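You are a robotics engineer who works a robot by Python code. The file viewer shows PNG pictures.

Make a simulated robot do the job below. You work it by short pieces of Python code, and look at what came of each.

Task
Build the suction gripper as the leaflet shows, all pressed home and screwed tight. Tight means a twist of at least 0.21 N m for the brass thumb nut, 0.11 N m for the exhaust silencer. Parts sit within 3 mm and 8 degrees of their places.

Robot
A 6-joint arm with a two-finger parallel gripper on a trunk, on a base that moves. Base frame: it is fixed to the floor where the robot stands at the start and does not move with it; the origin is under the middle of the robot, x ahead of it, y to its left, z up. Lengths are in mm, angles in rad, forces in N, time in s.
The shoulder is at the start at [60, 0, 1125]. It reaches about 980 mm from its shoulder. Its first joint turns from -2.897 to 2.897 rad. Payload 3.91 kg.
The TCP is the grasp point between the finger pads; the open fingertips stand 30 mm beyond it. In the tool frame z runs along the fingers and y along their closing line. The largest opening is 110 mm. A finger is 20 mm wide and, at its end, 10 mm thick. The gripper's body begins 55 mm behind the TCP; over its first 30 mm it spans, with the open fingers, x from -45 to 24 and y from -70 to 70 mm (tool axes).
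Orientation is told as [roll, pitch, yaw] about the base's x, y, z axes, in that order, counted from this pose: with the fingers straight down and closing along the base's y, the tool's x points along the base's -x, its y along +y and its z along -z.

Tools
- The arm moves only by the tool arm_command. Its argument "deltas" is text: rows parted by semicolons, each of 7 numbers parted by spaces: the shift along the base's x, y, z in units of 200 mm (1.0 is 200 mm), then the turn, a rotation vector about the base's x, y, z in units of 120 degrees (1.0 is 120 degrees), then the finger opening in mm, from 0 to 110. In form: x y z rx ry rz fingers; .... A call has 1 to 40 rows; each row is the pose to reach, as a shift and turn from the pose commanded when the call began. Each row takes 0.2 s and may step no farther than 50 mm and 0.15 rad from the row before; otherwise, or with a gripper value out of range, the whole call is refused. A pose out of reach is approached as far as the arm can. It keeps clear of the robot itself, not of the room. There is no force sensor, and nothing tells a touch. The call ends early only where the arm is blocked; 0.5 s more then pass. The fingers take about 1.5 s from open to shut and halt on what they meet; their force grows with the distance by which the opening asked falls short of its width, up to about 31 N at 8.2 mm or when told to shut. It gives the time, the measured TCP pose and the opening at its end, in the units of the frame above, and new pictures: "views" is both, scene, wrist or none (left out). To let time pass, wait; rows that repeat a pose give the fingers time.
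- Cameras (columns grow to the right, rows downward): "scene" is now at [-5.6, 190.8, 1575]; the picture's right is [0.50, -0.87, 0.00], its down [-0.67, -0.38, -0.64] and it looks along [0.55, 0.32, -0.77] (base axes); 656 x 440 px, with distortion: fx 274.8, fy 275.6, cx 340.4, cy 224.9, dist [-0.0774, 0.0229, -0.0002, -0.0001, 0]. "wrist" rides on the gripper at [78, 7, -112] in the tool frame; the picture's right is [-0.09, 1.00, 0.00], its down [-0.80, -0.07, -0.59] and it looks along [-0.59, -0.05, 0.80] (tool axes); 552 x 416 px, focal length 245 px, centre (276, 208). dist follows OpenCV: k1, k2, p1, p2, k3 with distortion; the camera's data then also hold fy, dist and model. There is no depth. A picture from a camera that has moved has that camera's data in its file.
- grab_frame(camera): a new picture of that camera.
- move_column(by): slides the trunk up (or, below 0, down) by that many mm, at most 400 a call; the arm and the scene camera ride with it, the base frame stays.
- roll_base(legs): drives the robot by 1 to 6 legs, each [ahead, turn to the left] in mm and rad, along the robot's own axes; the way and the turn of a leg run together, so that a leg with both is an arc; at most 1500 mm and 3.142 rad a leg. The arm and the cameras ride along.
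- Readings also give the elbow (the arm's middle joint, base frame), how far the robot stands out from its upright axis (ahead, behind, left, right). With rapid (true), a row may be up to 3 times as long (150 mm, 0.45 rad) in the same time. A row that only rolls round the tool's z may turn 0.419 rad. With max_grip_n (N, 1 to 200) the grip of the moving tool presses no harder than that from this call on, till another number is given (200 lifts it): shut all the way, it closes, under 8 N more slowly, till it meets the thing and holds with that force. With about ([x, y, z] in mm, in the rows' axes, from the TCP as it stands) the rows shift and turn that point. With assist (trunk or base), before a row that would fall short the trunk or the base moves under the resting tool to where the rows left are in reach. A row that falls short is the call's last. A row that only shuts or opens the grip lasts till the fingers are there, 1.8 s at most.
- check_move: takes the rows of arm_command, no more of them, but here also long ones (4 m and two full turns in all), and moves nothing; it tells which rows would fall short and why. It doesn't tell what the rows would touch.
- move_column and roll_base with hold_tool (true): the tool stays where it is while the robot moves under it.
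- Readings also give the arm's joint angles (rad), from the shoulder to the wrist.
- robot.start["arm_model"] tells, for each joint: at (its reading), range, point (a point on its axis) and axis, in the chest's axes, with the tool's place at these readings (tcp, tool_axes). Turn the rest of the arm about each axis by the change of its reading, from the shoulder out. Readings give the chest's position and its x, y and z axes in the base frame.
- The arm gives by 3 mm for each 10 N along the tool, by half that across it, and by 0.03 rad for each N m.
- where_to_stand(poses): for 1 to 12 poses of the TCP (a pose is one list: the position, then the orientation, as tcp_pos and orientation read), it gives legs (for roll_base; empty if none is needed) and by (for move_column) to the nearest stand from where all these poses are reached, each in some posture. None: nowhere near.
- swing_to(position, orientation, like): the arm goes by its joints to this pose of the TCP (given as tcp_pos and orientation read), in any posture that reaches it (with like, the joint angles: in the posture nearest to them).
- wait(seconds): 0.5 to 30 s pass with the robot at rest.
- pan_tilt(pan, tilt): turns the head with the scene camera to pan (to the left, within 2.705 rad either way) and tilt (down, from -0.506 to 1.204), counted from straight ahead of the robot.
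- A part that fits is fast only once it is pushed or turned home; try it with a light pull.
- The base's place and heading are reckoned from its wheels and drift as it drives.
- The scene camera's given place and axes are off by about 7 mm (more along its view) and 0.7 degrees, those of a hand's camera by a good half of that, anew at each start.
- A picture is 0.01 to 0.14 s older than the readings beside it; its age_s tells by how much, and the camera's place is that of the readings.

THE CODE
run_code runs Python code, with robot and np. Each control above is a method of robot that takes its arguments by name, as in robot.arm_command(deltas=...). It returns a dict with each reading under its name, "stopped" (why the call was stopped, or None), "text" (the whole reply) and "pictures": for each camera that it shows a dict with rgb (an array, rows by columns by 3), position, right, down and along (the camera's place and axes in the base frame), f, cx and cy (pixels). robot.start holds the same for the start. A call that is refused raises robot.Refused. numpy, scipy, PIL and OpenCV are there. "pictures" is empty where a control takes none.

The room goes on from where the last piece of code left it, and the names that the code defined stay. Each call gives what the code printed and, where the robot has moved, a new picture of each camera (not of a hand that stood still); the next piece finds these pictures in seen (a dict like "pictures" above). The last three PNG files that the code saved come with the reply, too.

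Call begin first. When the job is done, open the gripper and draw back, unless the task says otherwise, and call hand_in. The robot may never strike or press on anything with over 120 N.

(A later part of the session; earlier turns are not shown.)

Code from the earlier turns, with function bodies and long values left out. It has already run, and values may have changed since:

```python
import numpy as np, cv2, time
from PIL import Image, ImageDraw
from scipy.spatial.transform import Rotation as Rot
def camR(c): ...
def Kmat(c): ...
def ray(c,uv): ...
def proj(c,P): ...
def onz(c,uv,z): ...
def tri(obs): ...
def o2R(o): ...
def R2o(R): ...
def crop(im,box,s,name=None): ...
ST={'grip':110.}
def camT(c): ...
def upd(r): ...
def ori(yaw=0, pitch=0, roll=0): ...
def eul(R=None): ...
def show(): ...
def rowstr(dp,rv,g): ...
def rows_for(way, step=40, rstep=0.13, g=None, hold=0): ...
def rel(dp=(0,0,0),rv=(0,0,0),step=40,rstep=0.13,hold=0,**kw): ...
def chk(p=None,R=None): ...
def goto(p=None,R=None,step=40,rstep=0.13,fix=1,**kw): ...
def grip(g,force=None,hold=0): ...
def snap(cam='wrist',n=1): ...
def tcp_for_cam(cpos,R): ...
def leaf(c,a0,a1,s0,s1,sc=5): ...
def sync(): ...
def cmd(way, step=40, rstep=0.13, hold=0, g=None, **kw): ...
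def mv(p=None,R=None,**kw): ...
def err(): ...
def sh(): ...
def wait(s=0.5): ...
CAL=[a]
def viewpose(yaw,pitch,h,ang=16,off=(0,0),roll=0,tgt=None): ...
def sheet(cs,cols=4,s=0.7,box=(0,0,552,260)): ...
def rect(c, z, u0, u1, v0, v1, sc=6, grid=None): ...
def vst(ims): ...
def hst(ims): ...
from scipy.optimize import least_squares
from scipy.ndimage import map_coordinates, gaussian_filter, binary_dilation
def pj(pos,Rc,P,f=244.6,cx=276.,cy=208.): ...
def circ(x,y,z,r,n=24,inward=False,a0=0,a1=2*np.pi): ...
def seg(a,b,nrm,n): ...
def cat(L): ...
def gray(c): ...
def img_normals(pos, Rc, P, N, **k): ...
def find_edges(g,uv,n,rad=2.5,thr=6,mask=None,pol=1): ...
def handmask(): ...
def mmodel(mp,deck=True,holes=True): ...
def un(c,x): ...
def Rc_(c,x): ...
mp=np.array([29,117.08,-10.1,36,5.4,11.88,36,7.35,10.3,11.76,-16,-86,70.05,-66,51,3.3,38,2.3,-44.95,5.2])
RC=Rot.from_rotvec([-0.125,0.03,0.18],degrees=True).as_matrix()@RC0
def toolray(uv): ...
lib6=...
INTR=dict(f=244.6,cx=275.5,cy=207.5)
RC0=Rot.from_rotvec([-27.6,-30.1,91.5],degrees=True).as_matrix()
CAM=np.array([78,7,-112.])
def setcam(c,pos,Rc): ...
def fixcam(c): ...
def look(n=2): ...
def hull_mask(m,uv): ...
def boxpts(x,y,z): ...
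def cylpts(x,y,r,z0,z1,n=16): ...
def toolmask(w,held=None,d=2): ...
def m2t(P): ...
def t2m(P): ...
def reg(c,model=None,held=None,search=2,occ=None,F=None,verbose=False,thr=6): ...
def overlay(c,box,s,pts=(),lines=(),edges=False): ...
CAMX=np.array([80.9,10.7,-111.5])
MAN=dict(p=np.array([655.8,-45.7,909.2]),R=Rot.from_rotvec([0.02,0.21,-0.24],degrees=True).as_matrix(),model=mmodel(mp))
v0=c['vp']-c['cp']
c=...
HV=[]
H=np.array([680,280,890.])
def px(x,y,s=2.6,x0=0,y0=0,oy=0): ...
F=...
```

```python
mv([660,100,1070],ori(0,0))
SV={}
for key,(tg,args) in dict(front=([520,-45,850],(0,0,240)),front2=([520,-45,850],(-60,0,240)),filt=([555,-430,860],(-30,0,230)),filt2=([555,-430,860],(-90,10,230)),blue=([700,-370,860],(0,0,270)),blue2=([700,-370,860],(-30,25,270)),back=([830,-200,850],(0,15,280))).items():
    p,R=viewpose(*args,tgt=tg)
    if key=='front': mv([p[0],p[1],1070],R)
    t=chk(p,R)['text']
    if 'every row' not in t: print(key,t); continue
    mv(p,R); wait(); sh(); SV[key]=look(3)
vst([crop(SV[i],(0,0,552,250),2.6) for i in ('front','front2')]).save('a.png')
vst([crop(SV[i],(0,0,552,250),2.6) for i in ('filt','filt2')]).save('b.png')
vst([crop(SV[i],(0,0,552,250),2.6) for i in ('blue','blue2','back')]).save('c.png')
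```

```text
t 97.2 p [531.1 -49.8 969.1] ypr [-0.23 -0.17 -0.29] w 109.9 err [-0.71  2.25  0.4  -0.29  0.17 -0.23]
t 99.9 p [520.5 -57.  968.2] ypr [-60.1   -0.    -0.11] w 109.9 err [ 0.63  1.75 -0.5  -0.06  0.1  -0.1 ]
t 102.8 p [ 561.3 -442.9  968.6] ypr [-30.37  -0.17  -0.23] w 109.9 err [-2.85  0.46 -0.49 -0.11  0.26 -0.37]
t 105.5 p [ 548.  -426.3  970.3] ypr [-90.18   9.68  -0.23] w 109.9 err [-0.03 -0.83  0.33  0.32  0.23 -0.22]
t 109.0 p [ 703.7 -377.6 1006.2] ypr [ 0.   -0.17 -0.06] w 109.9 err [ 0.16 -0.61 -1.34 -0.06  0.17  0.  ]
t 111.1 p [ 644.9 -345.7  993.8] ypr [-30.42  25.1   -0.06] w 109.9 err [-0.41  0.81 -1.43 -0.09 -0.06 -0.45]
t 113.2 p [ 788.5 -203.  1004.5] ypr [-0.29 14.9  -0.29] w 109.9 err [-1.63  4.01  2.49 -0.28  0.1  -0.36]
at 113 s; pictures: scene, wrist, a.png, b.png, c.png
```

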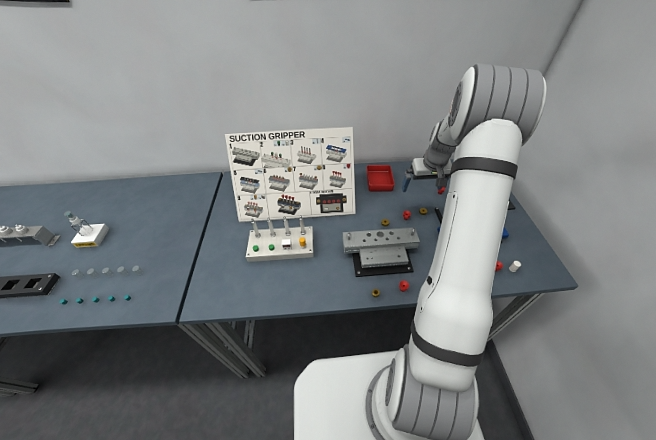

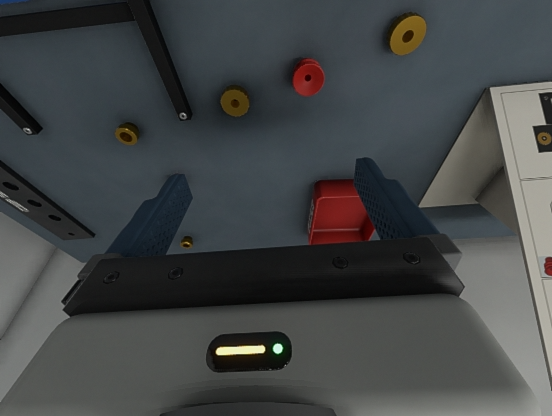

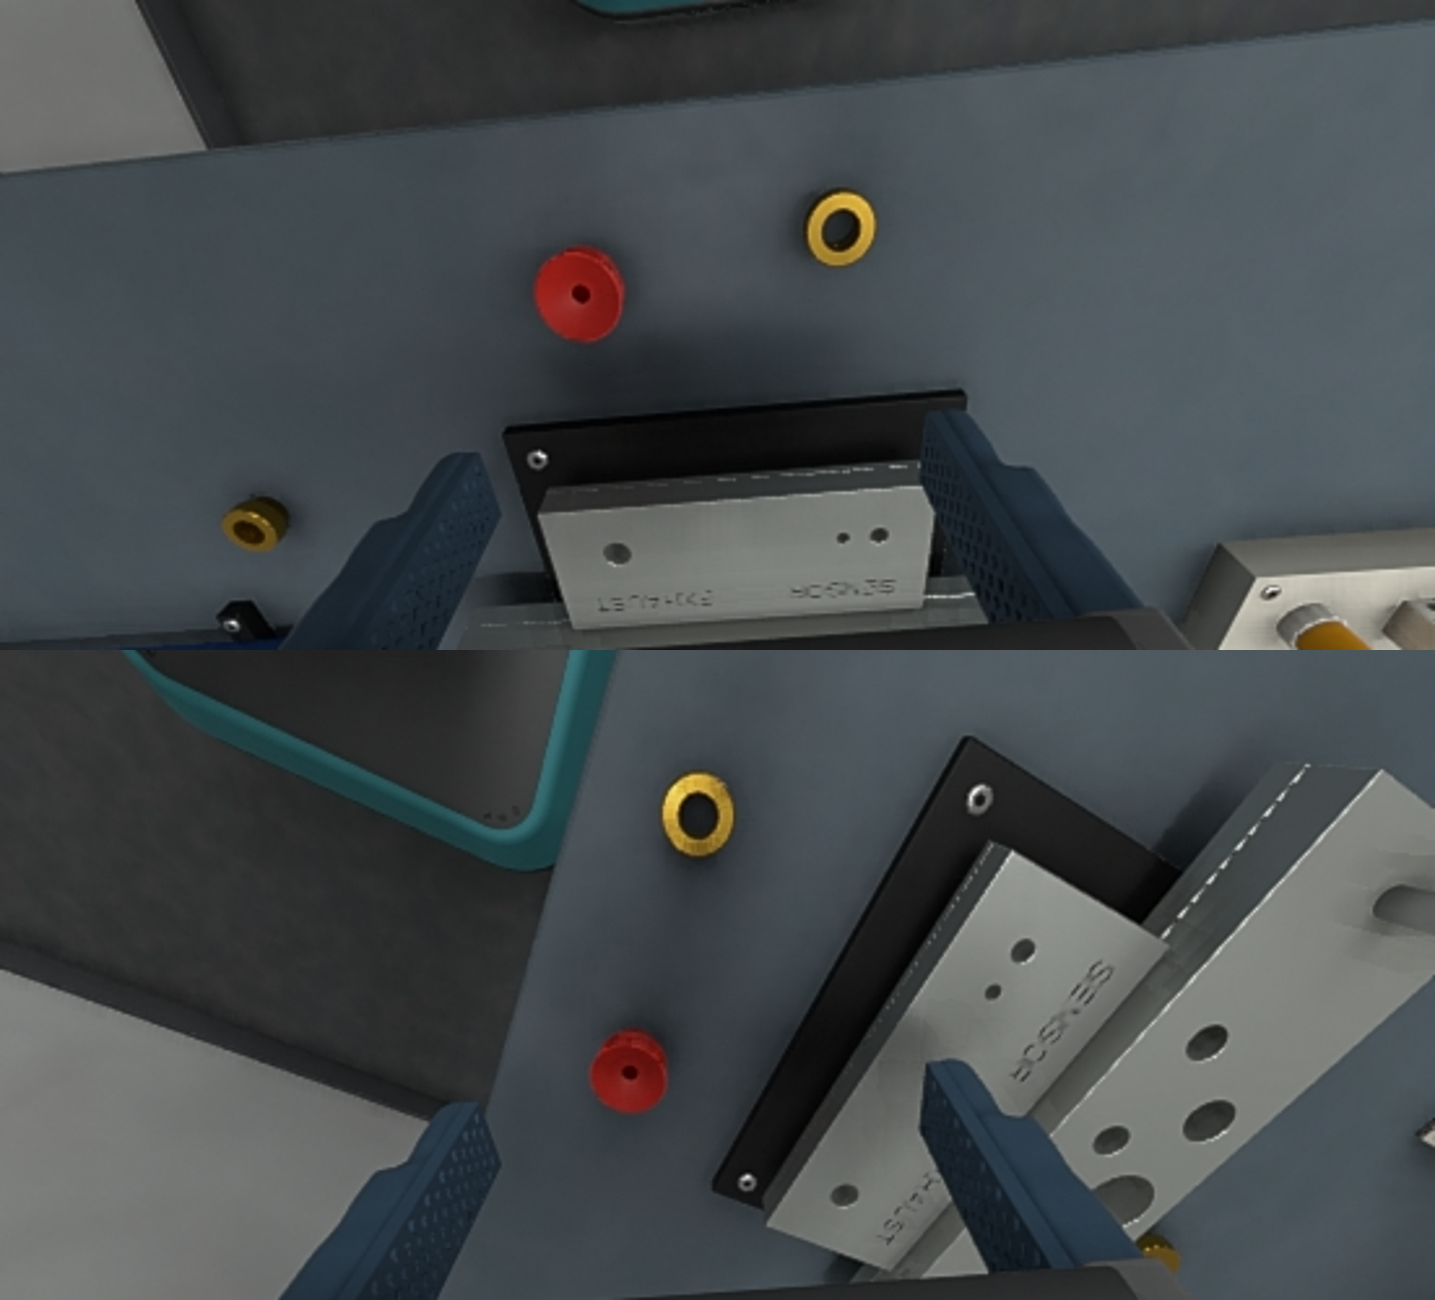

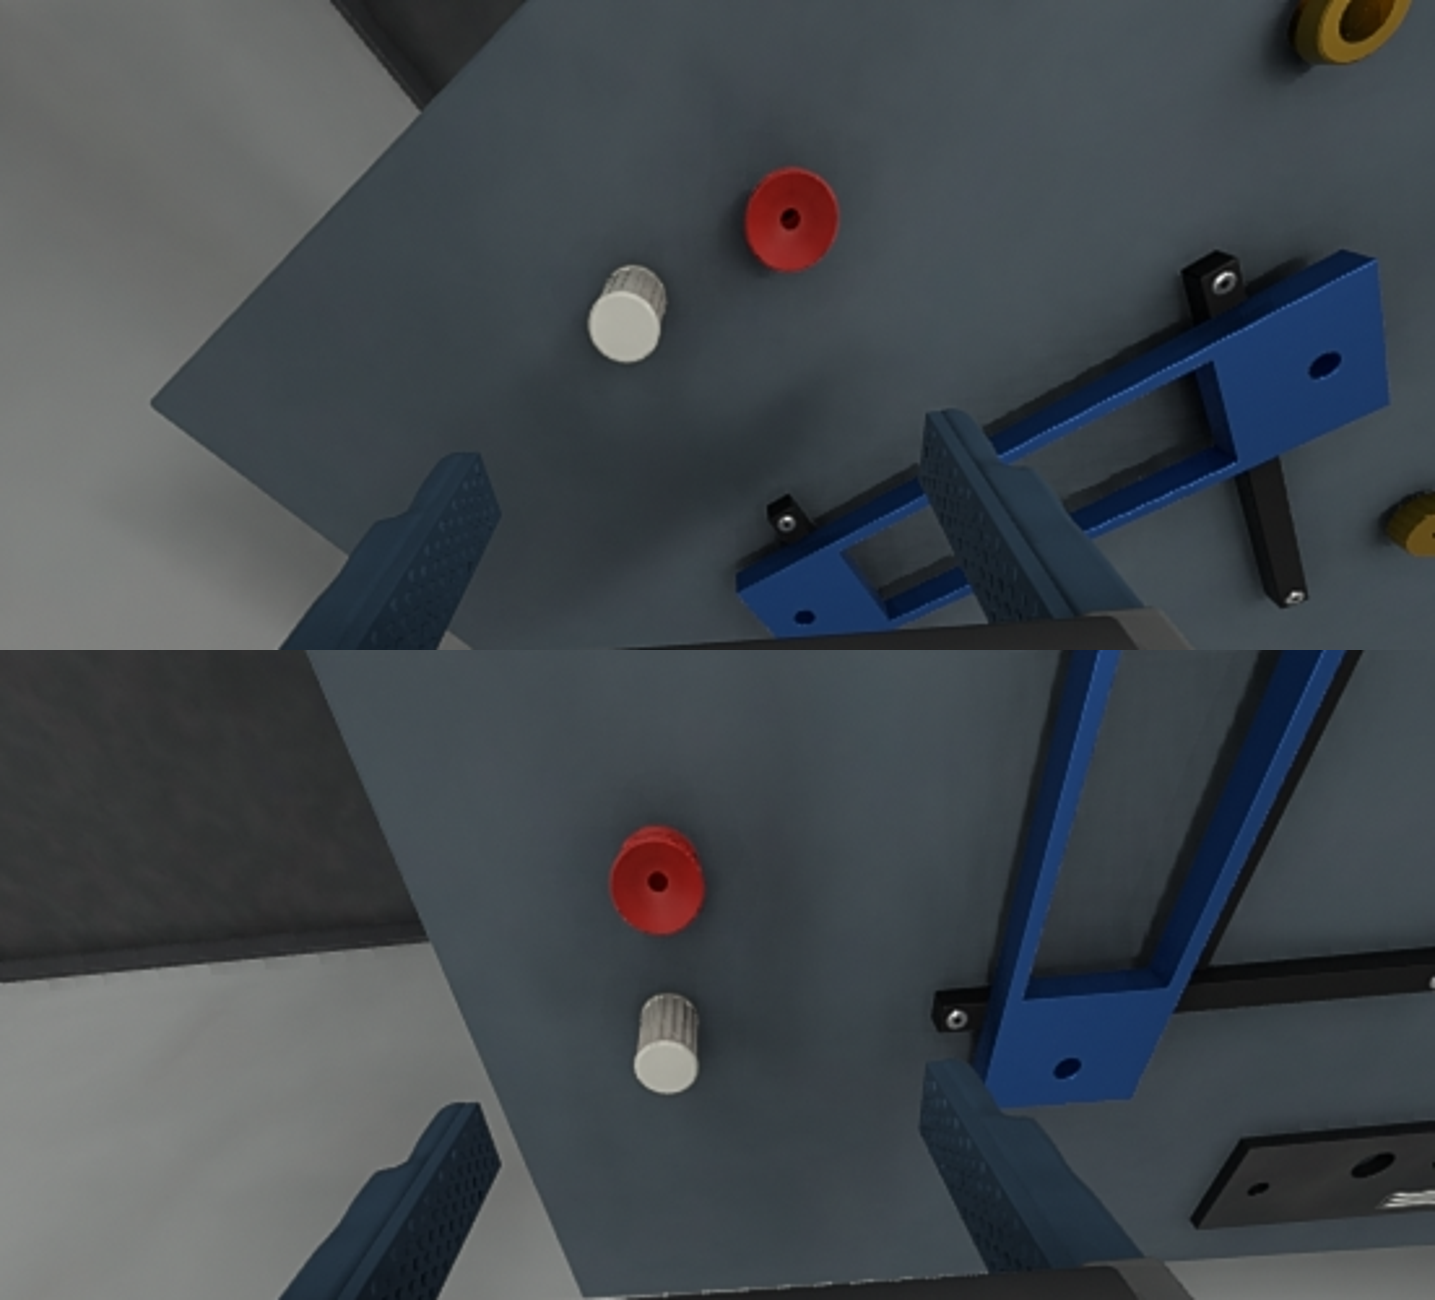

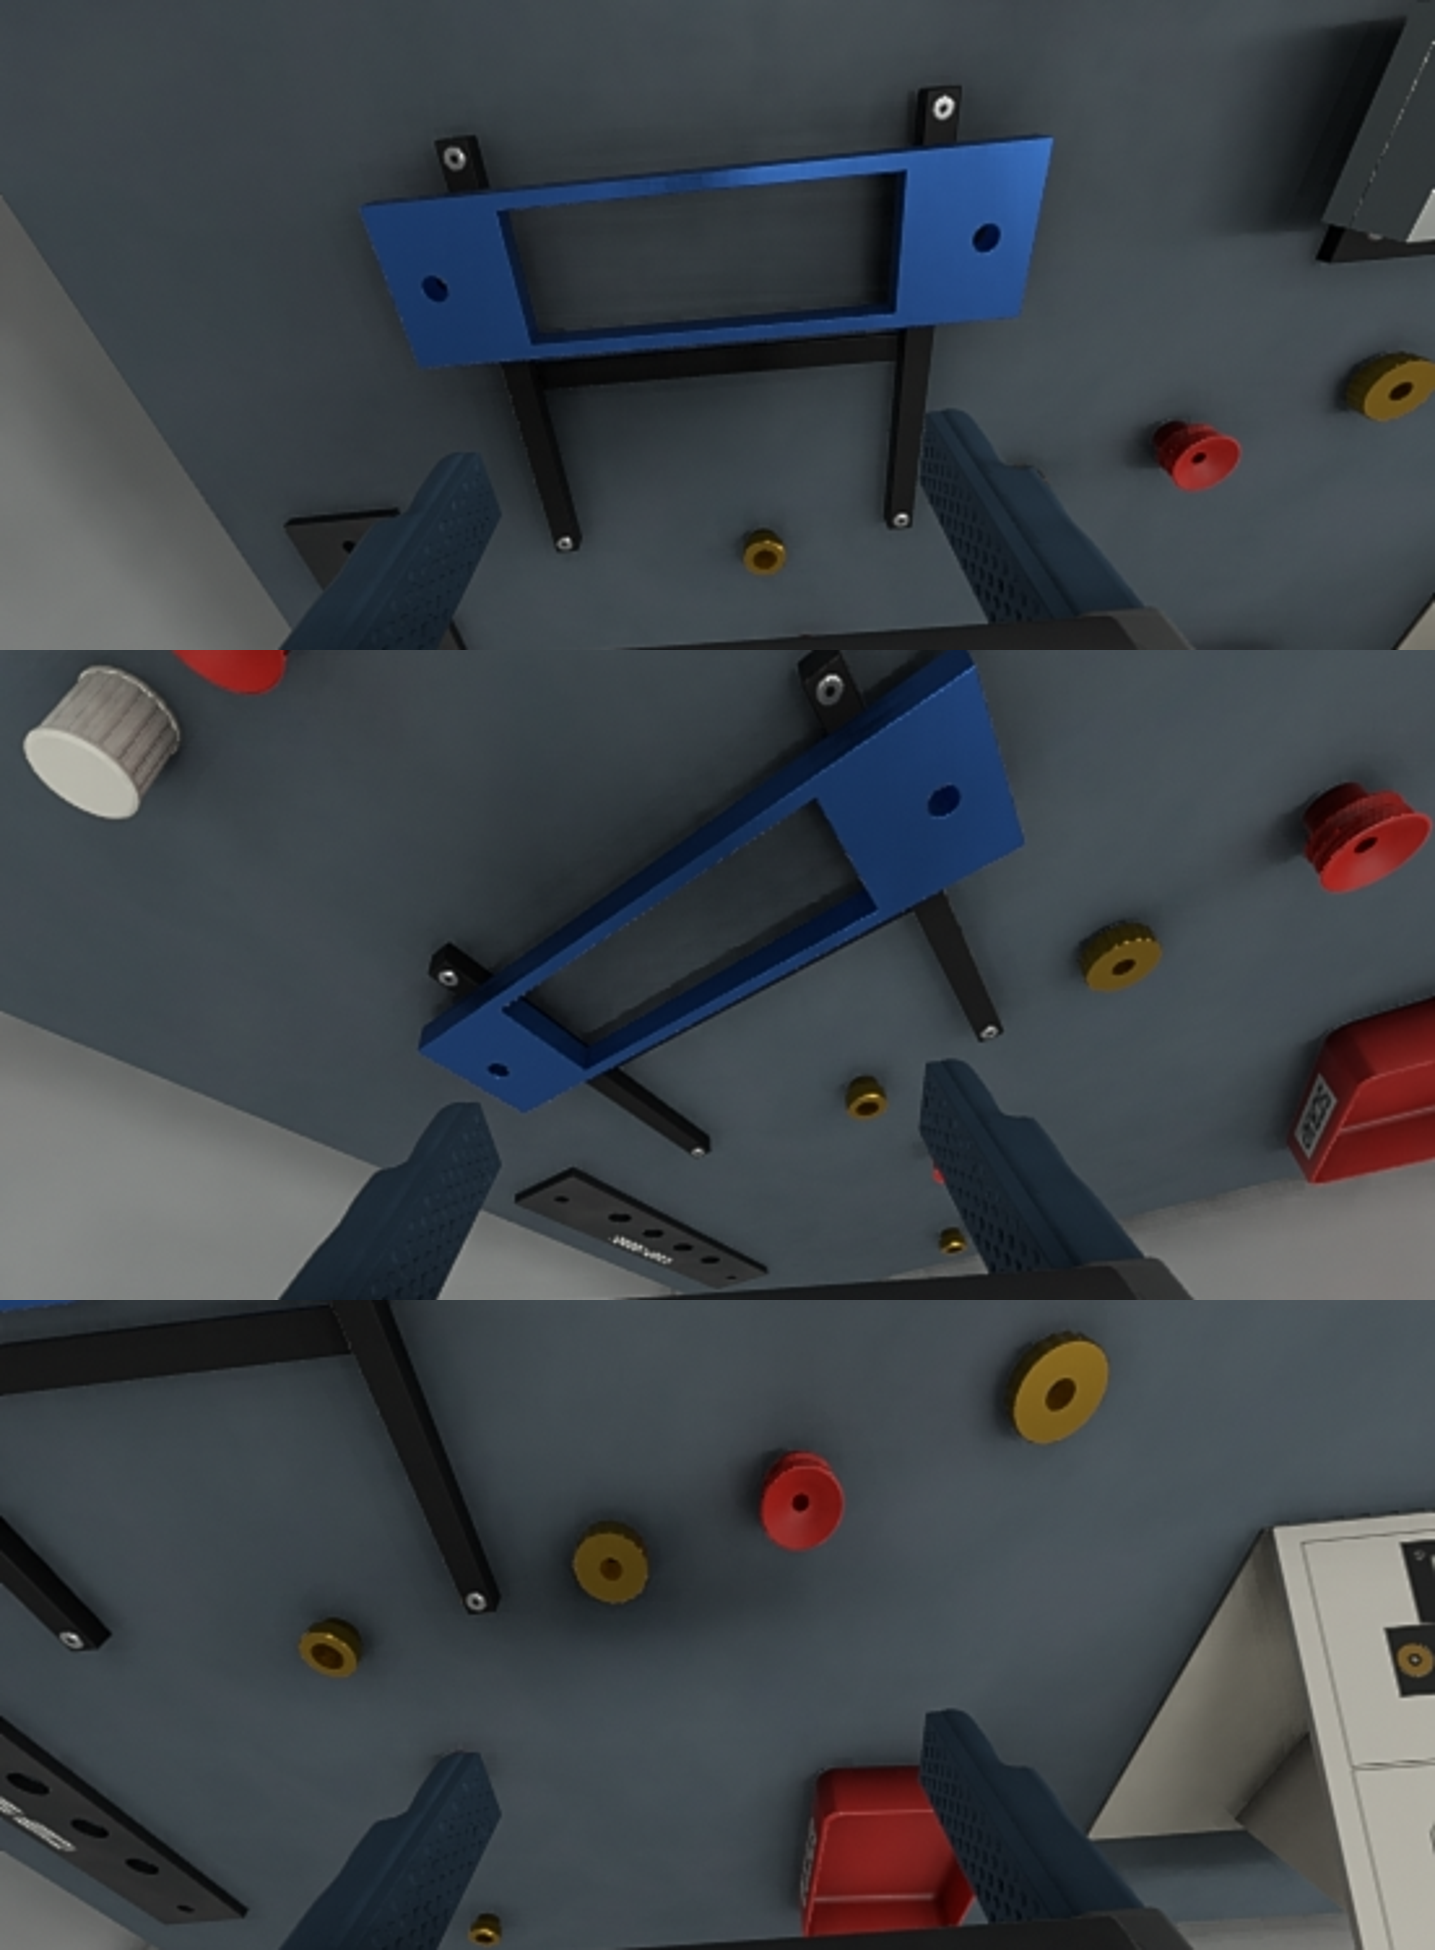

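```python
OY=dict(front=0,front2=650,filt=0,filt2=650,blue=0,blue2=650,back=1300)
F={'bushA':dict(front=(841,228),front2=(698,814)),'cupA':dict(front=(579,297),front2=(629,1078)),
'cupB':dict(filt=(792,220),filt2=(657,888)),'filter':dict(filt=(624,327),filt2=(666,1066),blue2=(81,773)),
'holeL':dict(filt=(1325,365),blue=(986,237),blue2=(944,801)),'holeR':dict(filt=(804,617),filt2=(1067,1068),blue=(435,289),blue2=(498,1070)),
'nutA':dict(blue=(1400,391),back=(1060,1394)),'nutB':dict(blue2=(1123,966),back=(611,1568)),'cupC':dict(blue=(1205,462),blue2=(1375,853),back=(802,1508)),
'bushC':dict(blue=(764,558),blue2=(866,1106),back=(329,1655)),'bushD':dict(blue2=(953,1246),back=(485,1934)),'bushB':dict(front=(249,532),filt=(1365,12)),
'railscrew':dict(filt=(1294,597),blue=(901,519),blue2=(989,1032),back=(476,1601)),'plateC':dict(filt2=(1199,1227),blue2=(516,1201),blue=(286,526))}
for k,v in F.items():
    print(k,*tri([(SV[i],px(*uv,oy=OY[i])) for i,uv in v.items()]))
print(tri([(SV['front'],px(505,427)),(SV['front2'],px(714,1178,oy=650))]),tri([(SV['front'],px(963,391)),(SV['front2'],px(967,737,oy=650))]))
print(tri([(SV['filt'],px(151,403)),(SV['filt2'],px(584,1296,oy=650))]))
```

```text
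bushA [493.622  -4.153 860.873] [array([ 0. , -0.1]), array([0. , 0.1])]
cupA [503.655 -88.217 872.255] [array([ 0., -0.]), array([0., 0.])]
cupB [ 537.878 -395.897  877.347] [array([-0.2,  1.2]), array([-0.9, -0.7])]
filter [ 532.156 -453.281  883.316] [array([0.3, 0.9]), array([-0.5,  0.3]), array([-0. , -0.9])]
holeL [ 677.161 -276.413  875.777] [array([-1.6,  1.2]), array([ 1.2, -0.6]), array([ 0.2, -0.3])]
holeR [ 676.897 -475.487  874.379] [array([-0.5,  1. ]), array([-0.1,  0.2]), array([ 0.7, -0.6]), array([ 0.3, -0.4])]
nutA [758.859 -86.808 861.438] [array([-0.4,  0.6]), array([ 0.4, -1. ])]
nutB [ 800.764 -237.897  860.327] [array([-0.2,  0.2]), array([ 0.2, -0.2])]
cupC [ 778.885 -167.872  874.812] [array([-0.1,  0.8]), array([-0.3,  0. ]), array([ 0.3, -1.1])]
bushC [ 823.749 -361.796  862.198] [array([-0.3,  0.4]), array([0.3, 0.2]), array([ 0.1, -0.9])]
bushD [1054.791 -385.427  859.496] [array([-0. ,  0.1]), array([ 0.1, -0.1])]
bushB [ 585.308 -248.418  864.558] [array([-0.2, -0.6]), array([0.6, 0.8])]
railscrew [ 806.881 -292.758  860.768] [array([-1.2,  0.8]), array([0.5, 0.4]), array([0.6, 0. ]), array([ 0. , -1.5])]
plateC [ 786.911 -600.428  854.676] [array([-0.7, -0. ]), array([0.2, 0.3]), array([0.3, 0.1])]
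(array([ 560.105, -138.16 ,  838.317]), [array([ 0.4, -0.8]), array([0.4, 0.7])]) (array([558.506,  45.944, 847.66 ]), [array([ 0., -0.]), array([0., 0.])])
(array([ 452.455, -637.244,  845.73 ]), [array([0.1, 0.7]), array([-0.3, -0.3])])
at 113 s; pictures: none, as the robot has not moved
```

```python
grip(0)
RM=lambda yaw=0,pitch=0,roll=0: MAN['R']@ori(yaw,pitch,roll)
mv(m2t([0,72,80]),RM()); 
mv(m2t([0,72,38]),RM(),step=20); wait()
for i in range(13):
    c=reg(look(1)); vm=t2m(c['vp']); cm=t2m(c['cp']); print(cm.round(2),vm.round(2),(vm-cm).round(2),eul(MAN['R'].T@c['vR']).round(2),c['fit'])
    if i==0: z0=(vm-cm)[2]
    if (vm-cm)[2]-z0>2.6: break
    mv(ST['cp']-[0,0,1],hold=2)
mv(ST['cp']+[0,0,20]); 
```

```text
[-0. 72. 38.] [-1.06 71.64 38.4 ] [-1.06 -0.36  0.4 ] [-0.21 -0.18 -0.31] (340, 0.157)
[ 0. 72. 37.] [-0.86 71.7  37.16] [-0.86 -0.3   0.16] [-0.22 -0.18 -0.34] (339, 0.144)
[ 0.01 72.   36.  ] [-0.56 72.31 36.16] [-0.57  0.31  0.16] [-0.2  -0.19 -0.32] (338, 0.151)
[ 0.01 72.   35.  ] [-0.36 72.3  34.93] [-0.37  0.3  -0.07] [-0.22 -0.19 -0.33] (337, 0.147)
[ 0.01 72.   34.  ] [-1.15 73.46 33.59] [-1.17  1.46 -0.41] [-0.22 -0.19 -0.34] (337, 0.145)
[ 0.02 72.   33.  ] [-1.06 73.43 33.63] [-1.08  1.43  0.63] [-0.21 -0.19 -0.34] (335, 0.147)
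[ 0.02 72.   32.  ] [-0.98 72.4  32.48] [-1.    0.4   0.48] [-0.21 -0.2  -0.33] (336, 0.157)
[ 0.03 72.   31.  ] [-0.99 72.38 32.47] [-1.01  0.38  1.47] [-0.21 -0.17 -0.3 ] (336, 0.155)
[ 0.03 72.   30.  ] [-1.   72.52 32.51] [-1.03  0.52  2.51] [-0.28 -0.18 -0.39] (337, 0.163)
[ 0.03 72.   29.  ] [-1.07 72.5  32.49] [-1.1   0.5   3.49] [-0.27 -0.06 -0.36] (336, 0.152)
at 125 s; pictures: scene, wrist
```

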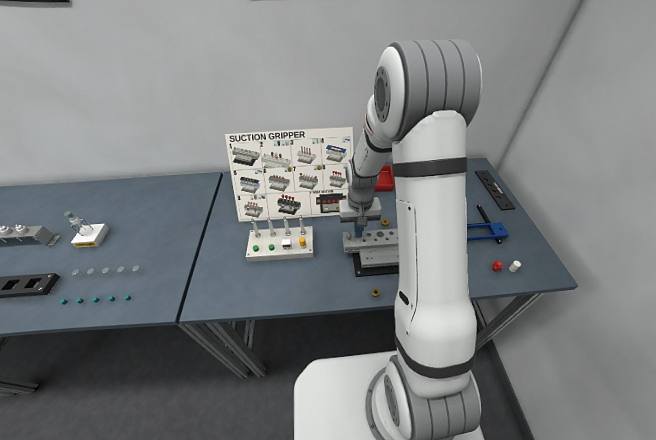

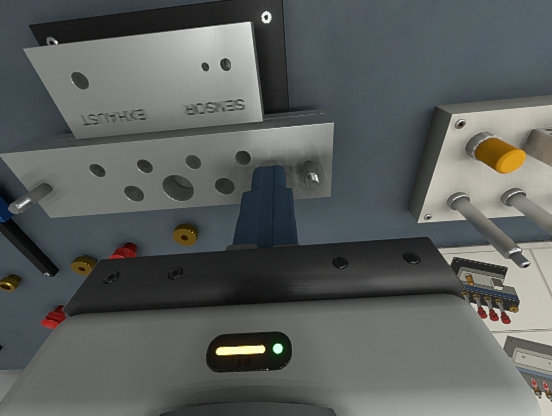

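```python
CAMX=np.array([80.9,10.7,-109.]); MAN['p']=np.array([655.8,-45.7,906.7])
def rectmodel(a,b,z=0,n=(24,44),sg=1,x0=0,y0=0):
    L=[seg((a,-b+3,z),(a,b-3,z),(-sg,0,0),n[1]),seg((-a,-b+3,z),(-a,b-3,z),(sg,0,0),n[1]),seg((-a+3,b,z),(a-3,b,z),(0,-sg,0),n[0]),seg((-a+3,-b,z),(a-3,-b,z),(0,sg,0),n[0])]
    P,N=cat(L); return P+[x0,y0,0],N
HOL=dict(p=np.array([699,274.3,870.5]),R=np.eye(3),model=rectmodel(55,105))
for c in HV: reg(c,F=HOL,search=4,verbose=True)
vst([overlay(c,(130,0,430,220),3,edges=True,pts=[HOL['model'][0]+HOL['p']]) for c in HV[:2]]).save('a.png')
hst([vst([rect(c,z,635,765,160,390,3,10) for c in HV[:4]]) for z in (870.5,882)]).save('b.png')
```

```text
reg (122, 0.107) d [ 1.09  0.52 -0.96 -0.   -0.04  0.23]
reg (126, 0.094) d [-1.51 -0.   -0.98  0.    0.    0.31]
reg (120, 0.035) d [-0.88 -1.31 -0.58 -0.    0.01  0.2 ]
reg (118, 0.026) d [-0.32 -0.84 -0.43 -0.   -0.    0.19]
reg (121, 0.098) d [ 1.52 -0.03 -0.7  -0.01 -0.    0.29]
at 125 s; pictures: a.png, b.png
```

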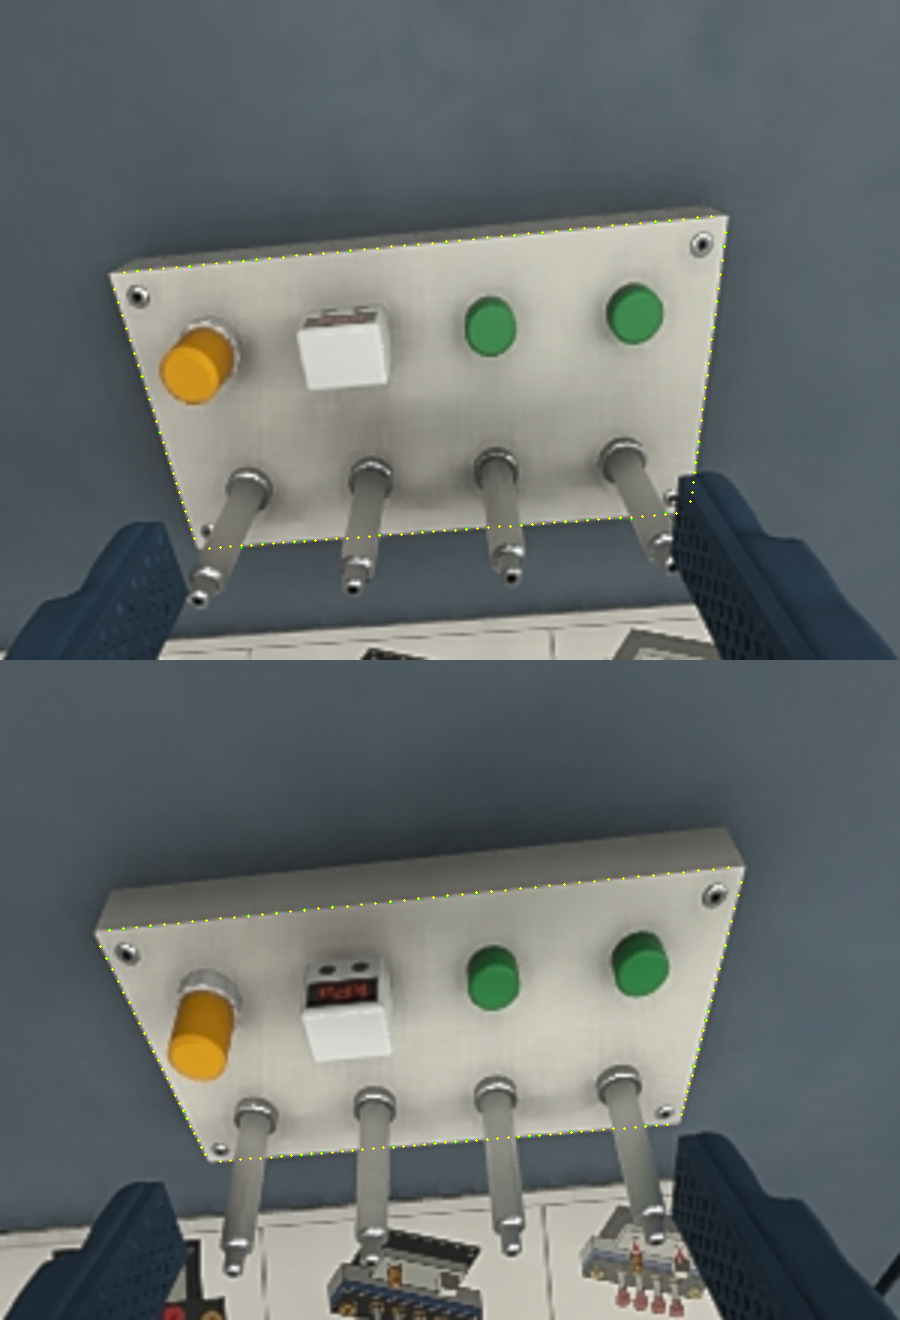

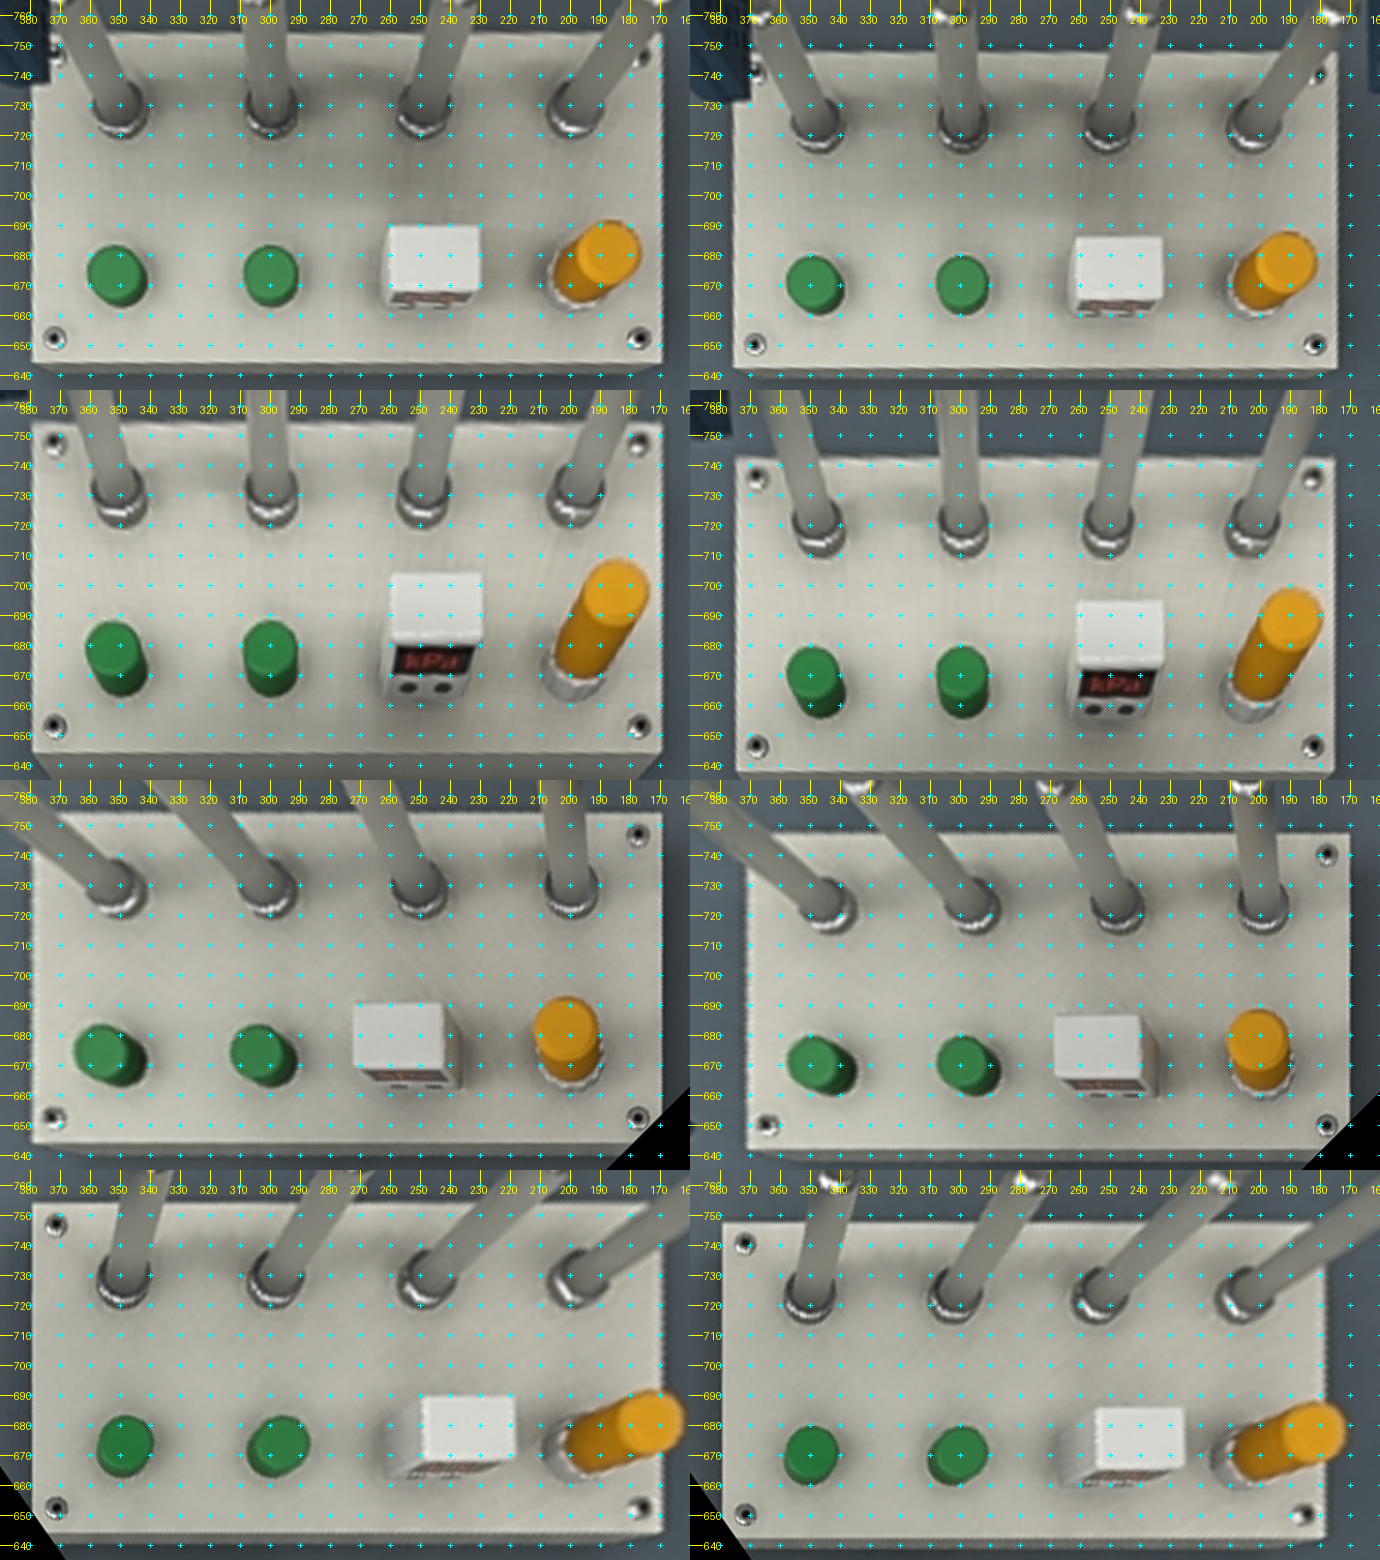

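```python
lib7=r'''
def rev(x,y,z,prof,n=48,tilt=(0,0)):
    # prof: list of convex pieces, each a list of (r,dz)
    out=[]
    Q=Rot.from_rotvec([-tilt[1],tilt[0],0]).as_matrix()
    for pc in prof:
        out.append(np.vstack([circ(0,0,dz,r,n)[0] for r,dz in pc])@Q.T+[x,y,z])
    return out
from scipy.spatial import ConvexHull
def hulls(pos,Rc,pieces):
    return [ConvexHull(pj(pos,Rc,p,**INTR)) for p in pieces]
def sdist(H,e):
    return np.min([(e@h.equations[:,:2].T+h.equations[:,2]).max(1) for h in H],0)
def outline(H,step=1.5):
    U=[];Nn=[]
    for h in H:
        v=h.points[h.vertices]; w=np.roll(v,-1,0); L=np.linalg.norm(w-v,axis=1); cs=np.r_[0,np.cumsum(L)]
        t=np.arange(0,cs[-1],step); k=np.clip(np.searchsorted(cs,t,side='right')-1,0,len(L)-1); d=(w-v)[k]/L[k,None]
        U.append(v[k]+d*(t-cs[k])[:,None]); Nn.append(np.stack([d[:,1],-d[:,0]],-1))
    U=np.vstack(U);Nn=np.vstack(Nn); k=sdist(H,U)>-0.05
    return U[k],Nn[k]
def chan(c,kind):
    a=c['rgb'].astype(float); R_,G,B=a[...,0],a[...,1],a[...,2]
    g={'green':G-(R_+B)/2,'red':R_-(G+B)/2,'brass':(R_+G)/2-B,'blue':B-R_,'bright':a.mean(2),'dark':-a.mean(2),'any':a.mean(2),'R':R_,'-R':-R_,'-B':-B,'B':B}[kind]
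    return gaussian_filter(g,0.6)
def silfit(cs,fn,x0,kind,rads=(3,1.5,1.25),frame='T',prior=None,masks=None,thr=4,keep=None,fs=0.2):
    x=np.array(x0,float); x0=x.copy(); G=[chan(c,kind) for c in cs]
    cams=[(c['position'],camR(c)) if frame=='T' else (CAMX,RC) for c in cs]
    if masks is None: masks=[toolmask(c['w'],d=1) for c in cs]
    for rad in rads:
        E=[]
        for c,g,cam,mk in zip(cs,G,cams,masks):
            U,Nn=outline(hulls(*cam,fn(x))); e,ok,m=find_edges(g,U,Nn,rad,thr,mk,0 if kind=='any' else -1)
            if keep is not None: ok&=keep(U,Nn)
            E.append(e[ok]); c['e']=e[ok]
        def res(x):
            pcs=fn(x); r=[sdist(hulls(*cam,pcs),e) for cam,e in zip(cams,E) if len(e)]
            if prior is not None: r.append((x-x0)*0.3/np.array(prior))
            return np.concatenate(r)
        so=least_squares(res,x,loss='soft_l1',f_scale=fs,diff_step=None,x_scale=1.0,max_nfev=30); x=so.x
    for c,cam in zip(cs,cams): c['ol']=outline(hulls(*cam,fn(x)),1.0)[0]
    return x,(sum(len(e) for e in E),round(float(np.median(np.abs(so.fun))),3))
def showfit(c,s=8,pad=12,box=None):
    ol=c['ol']
    if box is None:
        lo=np.floor(ol.min(0)-pad).astype(int); hi=np.ceil(ol.max(0)+pad).astype(int); box=(lo[0],lo[1],hi[0],hi[1])
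    I=crop(c,tuple(int(b) for b in box),s); d=ImageDraw.Draw(I)
    for uv in ol: x,y=(uv+.5-box[:2])*s; d.point((x,y),fill=(255,0,255)); d.point((x+1,y),fill=(255,0,255)); d.point((x,y+1),fill=(255,0,255))
    for uv in c['e']: x,y=(uv+.5-box[:2])*s; d.ellipse([x-1,y-1,x+1,y+1],fill=(255,255,0))
    return I
'''
open('lib7.py','w').write(lib7); exec(lib7)
HOL['R']=Rot.from_euler('z',-0.24,degrees=True).as_matrix(); HOL['p']=np.array([699,274.6,871.2])
for c in HV: reg(c,F=HOL,search=3,verbose=True)
t2h=lambda P:(np.array(P,float)-HOL['p'])@HOL['R']
h2t=lambda P:np.array(P,float)@HOL['R'].T+HOL['p']
ims=[]
for y in (75,25):
    x,q=silfit(HV,lambda x:[h2t(p) for p in rev(x[0],x[1],0,[[(x[2],x[4]),(x[2],x[3]-1),(x[2]-1,x[3])]])],[-28,y,9,11.5,0],'green'); print(x,q)
    ims.append(hst([showfit(c,6) for c in HV]))
vst(ims).save('a.png')
```

```text
reg (122, 0.117) d [ 1.09  0.87 -0.26  0.   -0.05  0.01]
reg (126, 0.095) d [-1.51  0.49 -0.28  0.    0.    0.07]
reg (120, 0.028) d [-0.93 -0.94  0.1   0.01  0.01 -0.02]
reg (118, 0.028) d [-0.26 -0.42  0.27  0.01 -0.   -0.03]
reg (121, 0.097) d [ 1.52  0.27 -0.   -0.   -0.01  0.05]
[-27.941  75.145   8.272  12.175   1.461] (167, 0.157)
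[-27.993  25.068   8.293  12.31    1.48 ] (170, 0.128)
at 125 s; pictures: a.png
```

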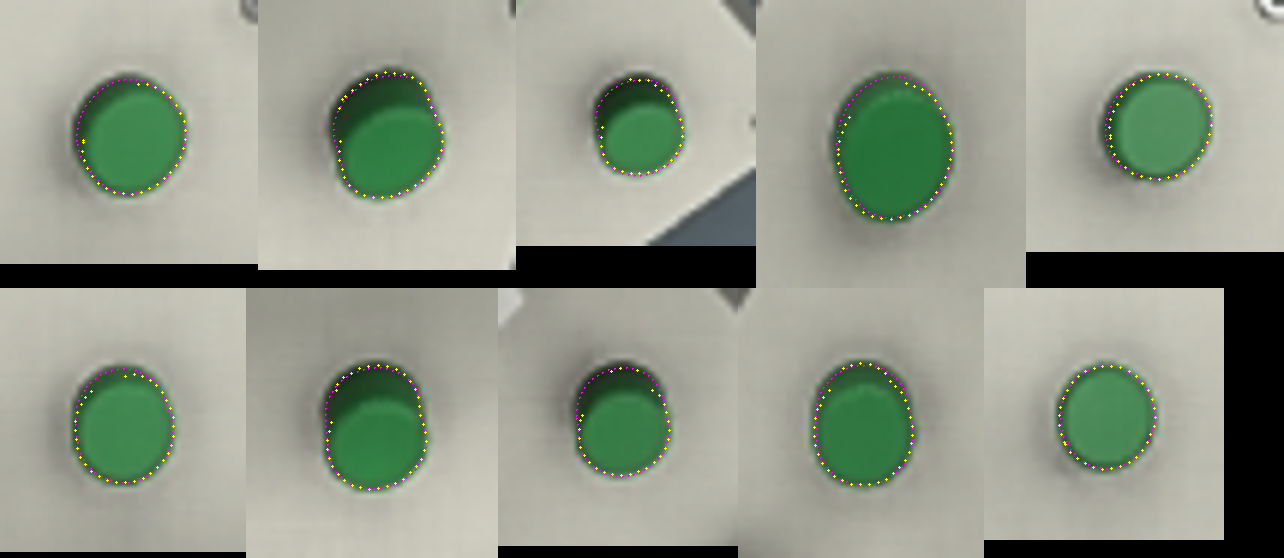

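```python
lib8=r'''
def f2t(F,P): return np.array(P,float)@F['R'].T+F['p']
def t2f(F,P): return (np.array(P,float)-F['p'])@F['R']
def servo(p,R,F,off=(0,0,0),tol=0.35,ztol=0.6,n=8,held=None,verbose=True,rtol=0.25,search=2,gain=1.0,occ=None,model=None):
    # bring the tool point 'off' to p (T frame), judged by vision against frame F
    off=np.array(off,float)
    for i in range(n+1):
        c=reg(look(1),F=F,held=held,search=search,occ=occ,model=model) if F is not None else look(1)
        e=np.array(p,float)-(c['vp']+c['vR']@off); rv=Rot.from_matrix(R@c['vR'].T).as_rotvec(); a=np.degrees(np.linalg.norm(rv))
        if verbose>1: print('  e',e.round(2),round(a,2),c.get('fit'))
        if (np.hypot(e[0],e[1])<tol and abs(e[2])<ztol and a<rtol*1.6) or i==n: break
        if np.linalg.norm(e)>8: print('servo: big error',e); break
        if a<rtol: rv*=0
        Q=Rot.from_rotvec(rv).as_matrix(); g=gain if np.linalg.norm(e)>1.5 else 0.7*gain
        d=e*g+(c['vR']@off-Q@c['vR']@off)
        mv(ST['cp']+d,Q@ST['cR'],hold=2)
    if verbose: print('servo',i,'e',e.round(2),'ang',round(a,2),c.get('fit'))
    c['err']=e
    return c
def travel(p,R,zsafe,step=45):
    a=ST['cp'].copy(); way=[]
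    if a[2]<zsafe-1: way.append((np.r_[a[:2],zsafe],ST['cR']))
    way.append((np.r_[p[:2],max(zsafe,p[2])],R))
    if p[2]<zsafe-1: way.append((np.array(p,float),R))
    for w_ in way:
        r=cmd([w_],step=step,hold=1)
        if r.get('stopped'): raise RuntimeError('stopped')
    return r
'''
open('lib8.py','w').write(lib8); exec(lib8)
RH=lambda yaw=0: HOL['R']@ori(yaw)
grip(30)
travel(h2t([-28,25,70]),RH(),1010)
c=servo(h2t([-28,25,70]),RH(),HOL,search=4,verbose=2,tol=0.6)
mv(ST['cp']-[0,0,36],step=15,hold=2)
c=servo(h2t([-28,25,32.5]),RH(),HOL,verbose=2)
overlay(c,(120,60,440,260),4,edges=True).save('a.png')
```

```text
e [ 1.51 -0.06 -1.88] 0.31 (104, 0.104)
  e [-0.74 -0.83  1.3 ] 0.27 (103, 0.089)
  e [0.43 0.12 0.39] 0.2 (104, 0.093)
servo 2 e [0.43 0.12 0.39] ang 0.2 (104, 0.093)
  e [-1.28 -0.95 -2.19] 0.12 (74, 0.1)
  e [-1.24 -0.85 -2.15] 0.18 (74, 0.09)
  e [-0.99 -0.63 -2.31] 0.45 (74, 0.097)
  e [-0.92 -0.67 -2.37] 0.5 (74, 0.102)
  e [-1.12 -0.34 -2.32] 0.19 (74, 0.09)
  e [-1.04 -0.52 -2.21] 0.32 (74, 0.083)
  e [-1.06 -0.24 -2.39] 0.2 (74, 0.077)
  e [-1.   -0.35 -2.34] 0.3 (74, 0.079)
  e [-0.87 -0.06 -2.46] 0.46 (75, 0.101)
servo 8 e [-0.87 -0.06 -2.46] ang 0.46 (75, 0.101)
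at 138 s; pictures: scene, wrist, a.png
```

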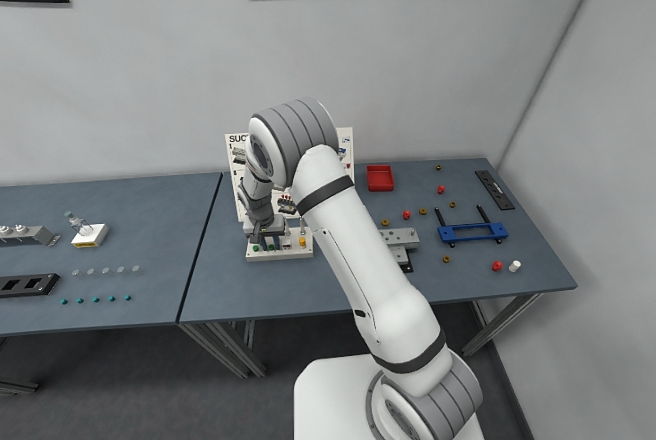

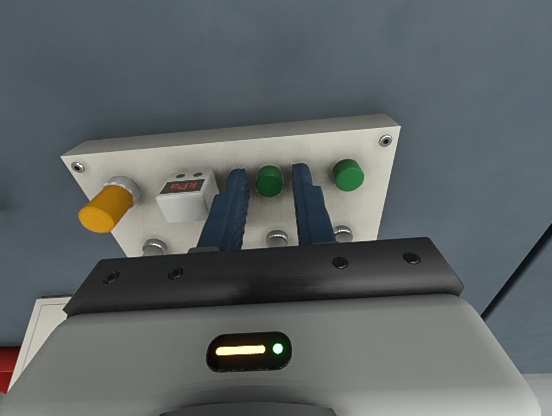

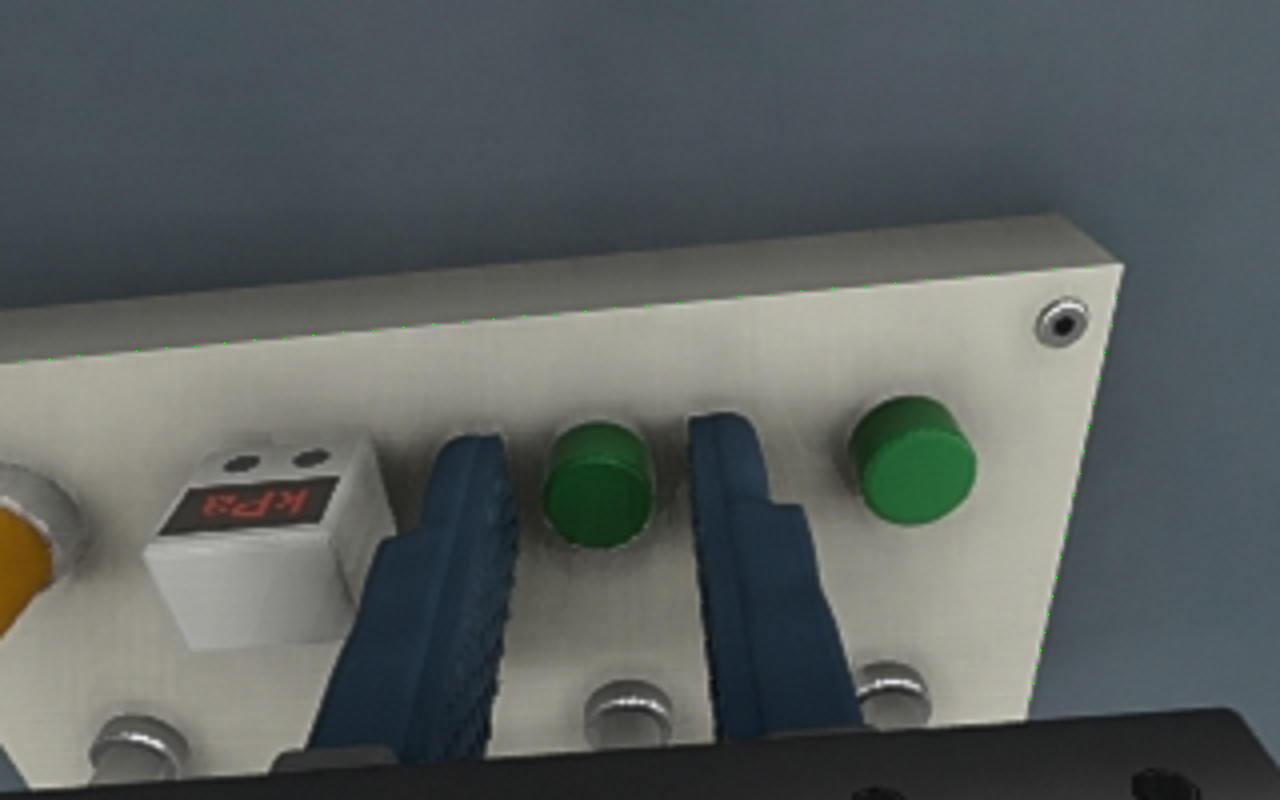

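```python
sh(); print(t2h(ST['cp']),t2h(ST['p']),t2h(c['vp']),t2h(c['rp']))
sc0=snap('scene',2); cblk=c
d=c['vp']-ST['cp']; print(d)
mv(ST['cp']+d+[0,0,1],RH(),step=8,hold=2); sh()
c=reg(look(2),F=HOL,verbose=True); print(t2h(c['vp']),t2h(c['rp']),t2h(c['cp']))
mv(ST['cp']+[0,0,10],hold=2)
c=reg(look(2),F=HOL,verbose=True); print(t2h(c['vp']),t2h(c['rp']),t2h(c['cp']))
crop(sc0,(220,170,340,280),9,'a.png')
```

```text
t 137.8 p [672.1 299.4 906. ] ypr [-0.17  0.4   0.17] w 28.7 err [ 8.84  5.15 19.67 -0.02 -1.86  0.28]
[-35.868  19.531  15.135] [-27.051  24.718  34.8  ] [-27.13   25.066  34.965] [-26.68   24.529  35.068]
[ 8.761  5.499 19.83 ]
t 138.9 p [672.  300.5 907.6] ypr [-0.4  -0.   -0.06] w 29.9 err [ 0.05  0.71  0.44 -0.06  0.   -0.16]
reg (75, 0.092) d [-0.53 -0.46  0.23 -0.02 -0.01  0.05]
[-27.482  25.267  36.126] [-26.945  25.709  35.894] [-27.13   25.066  35.965]
reg (81, 0.099) d [-0.89  0.62  0.17 -0.01 -0.02  0.02]
[-28.042  25.867  46.438] [-27.133  25.244  46.272] [-27.13   25.066  45.965]
at 140 s; pictures: scene, wrist, a.png
```

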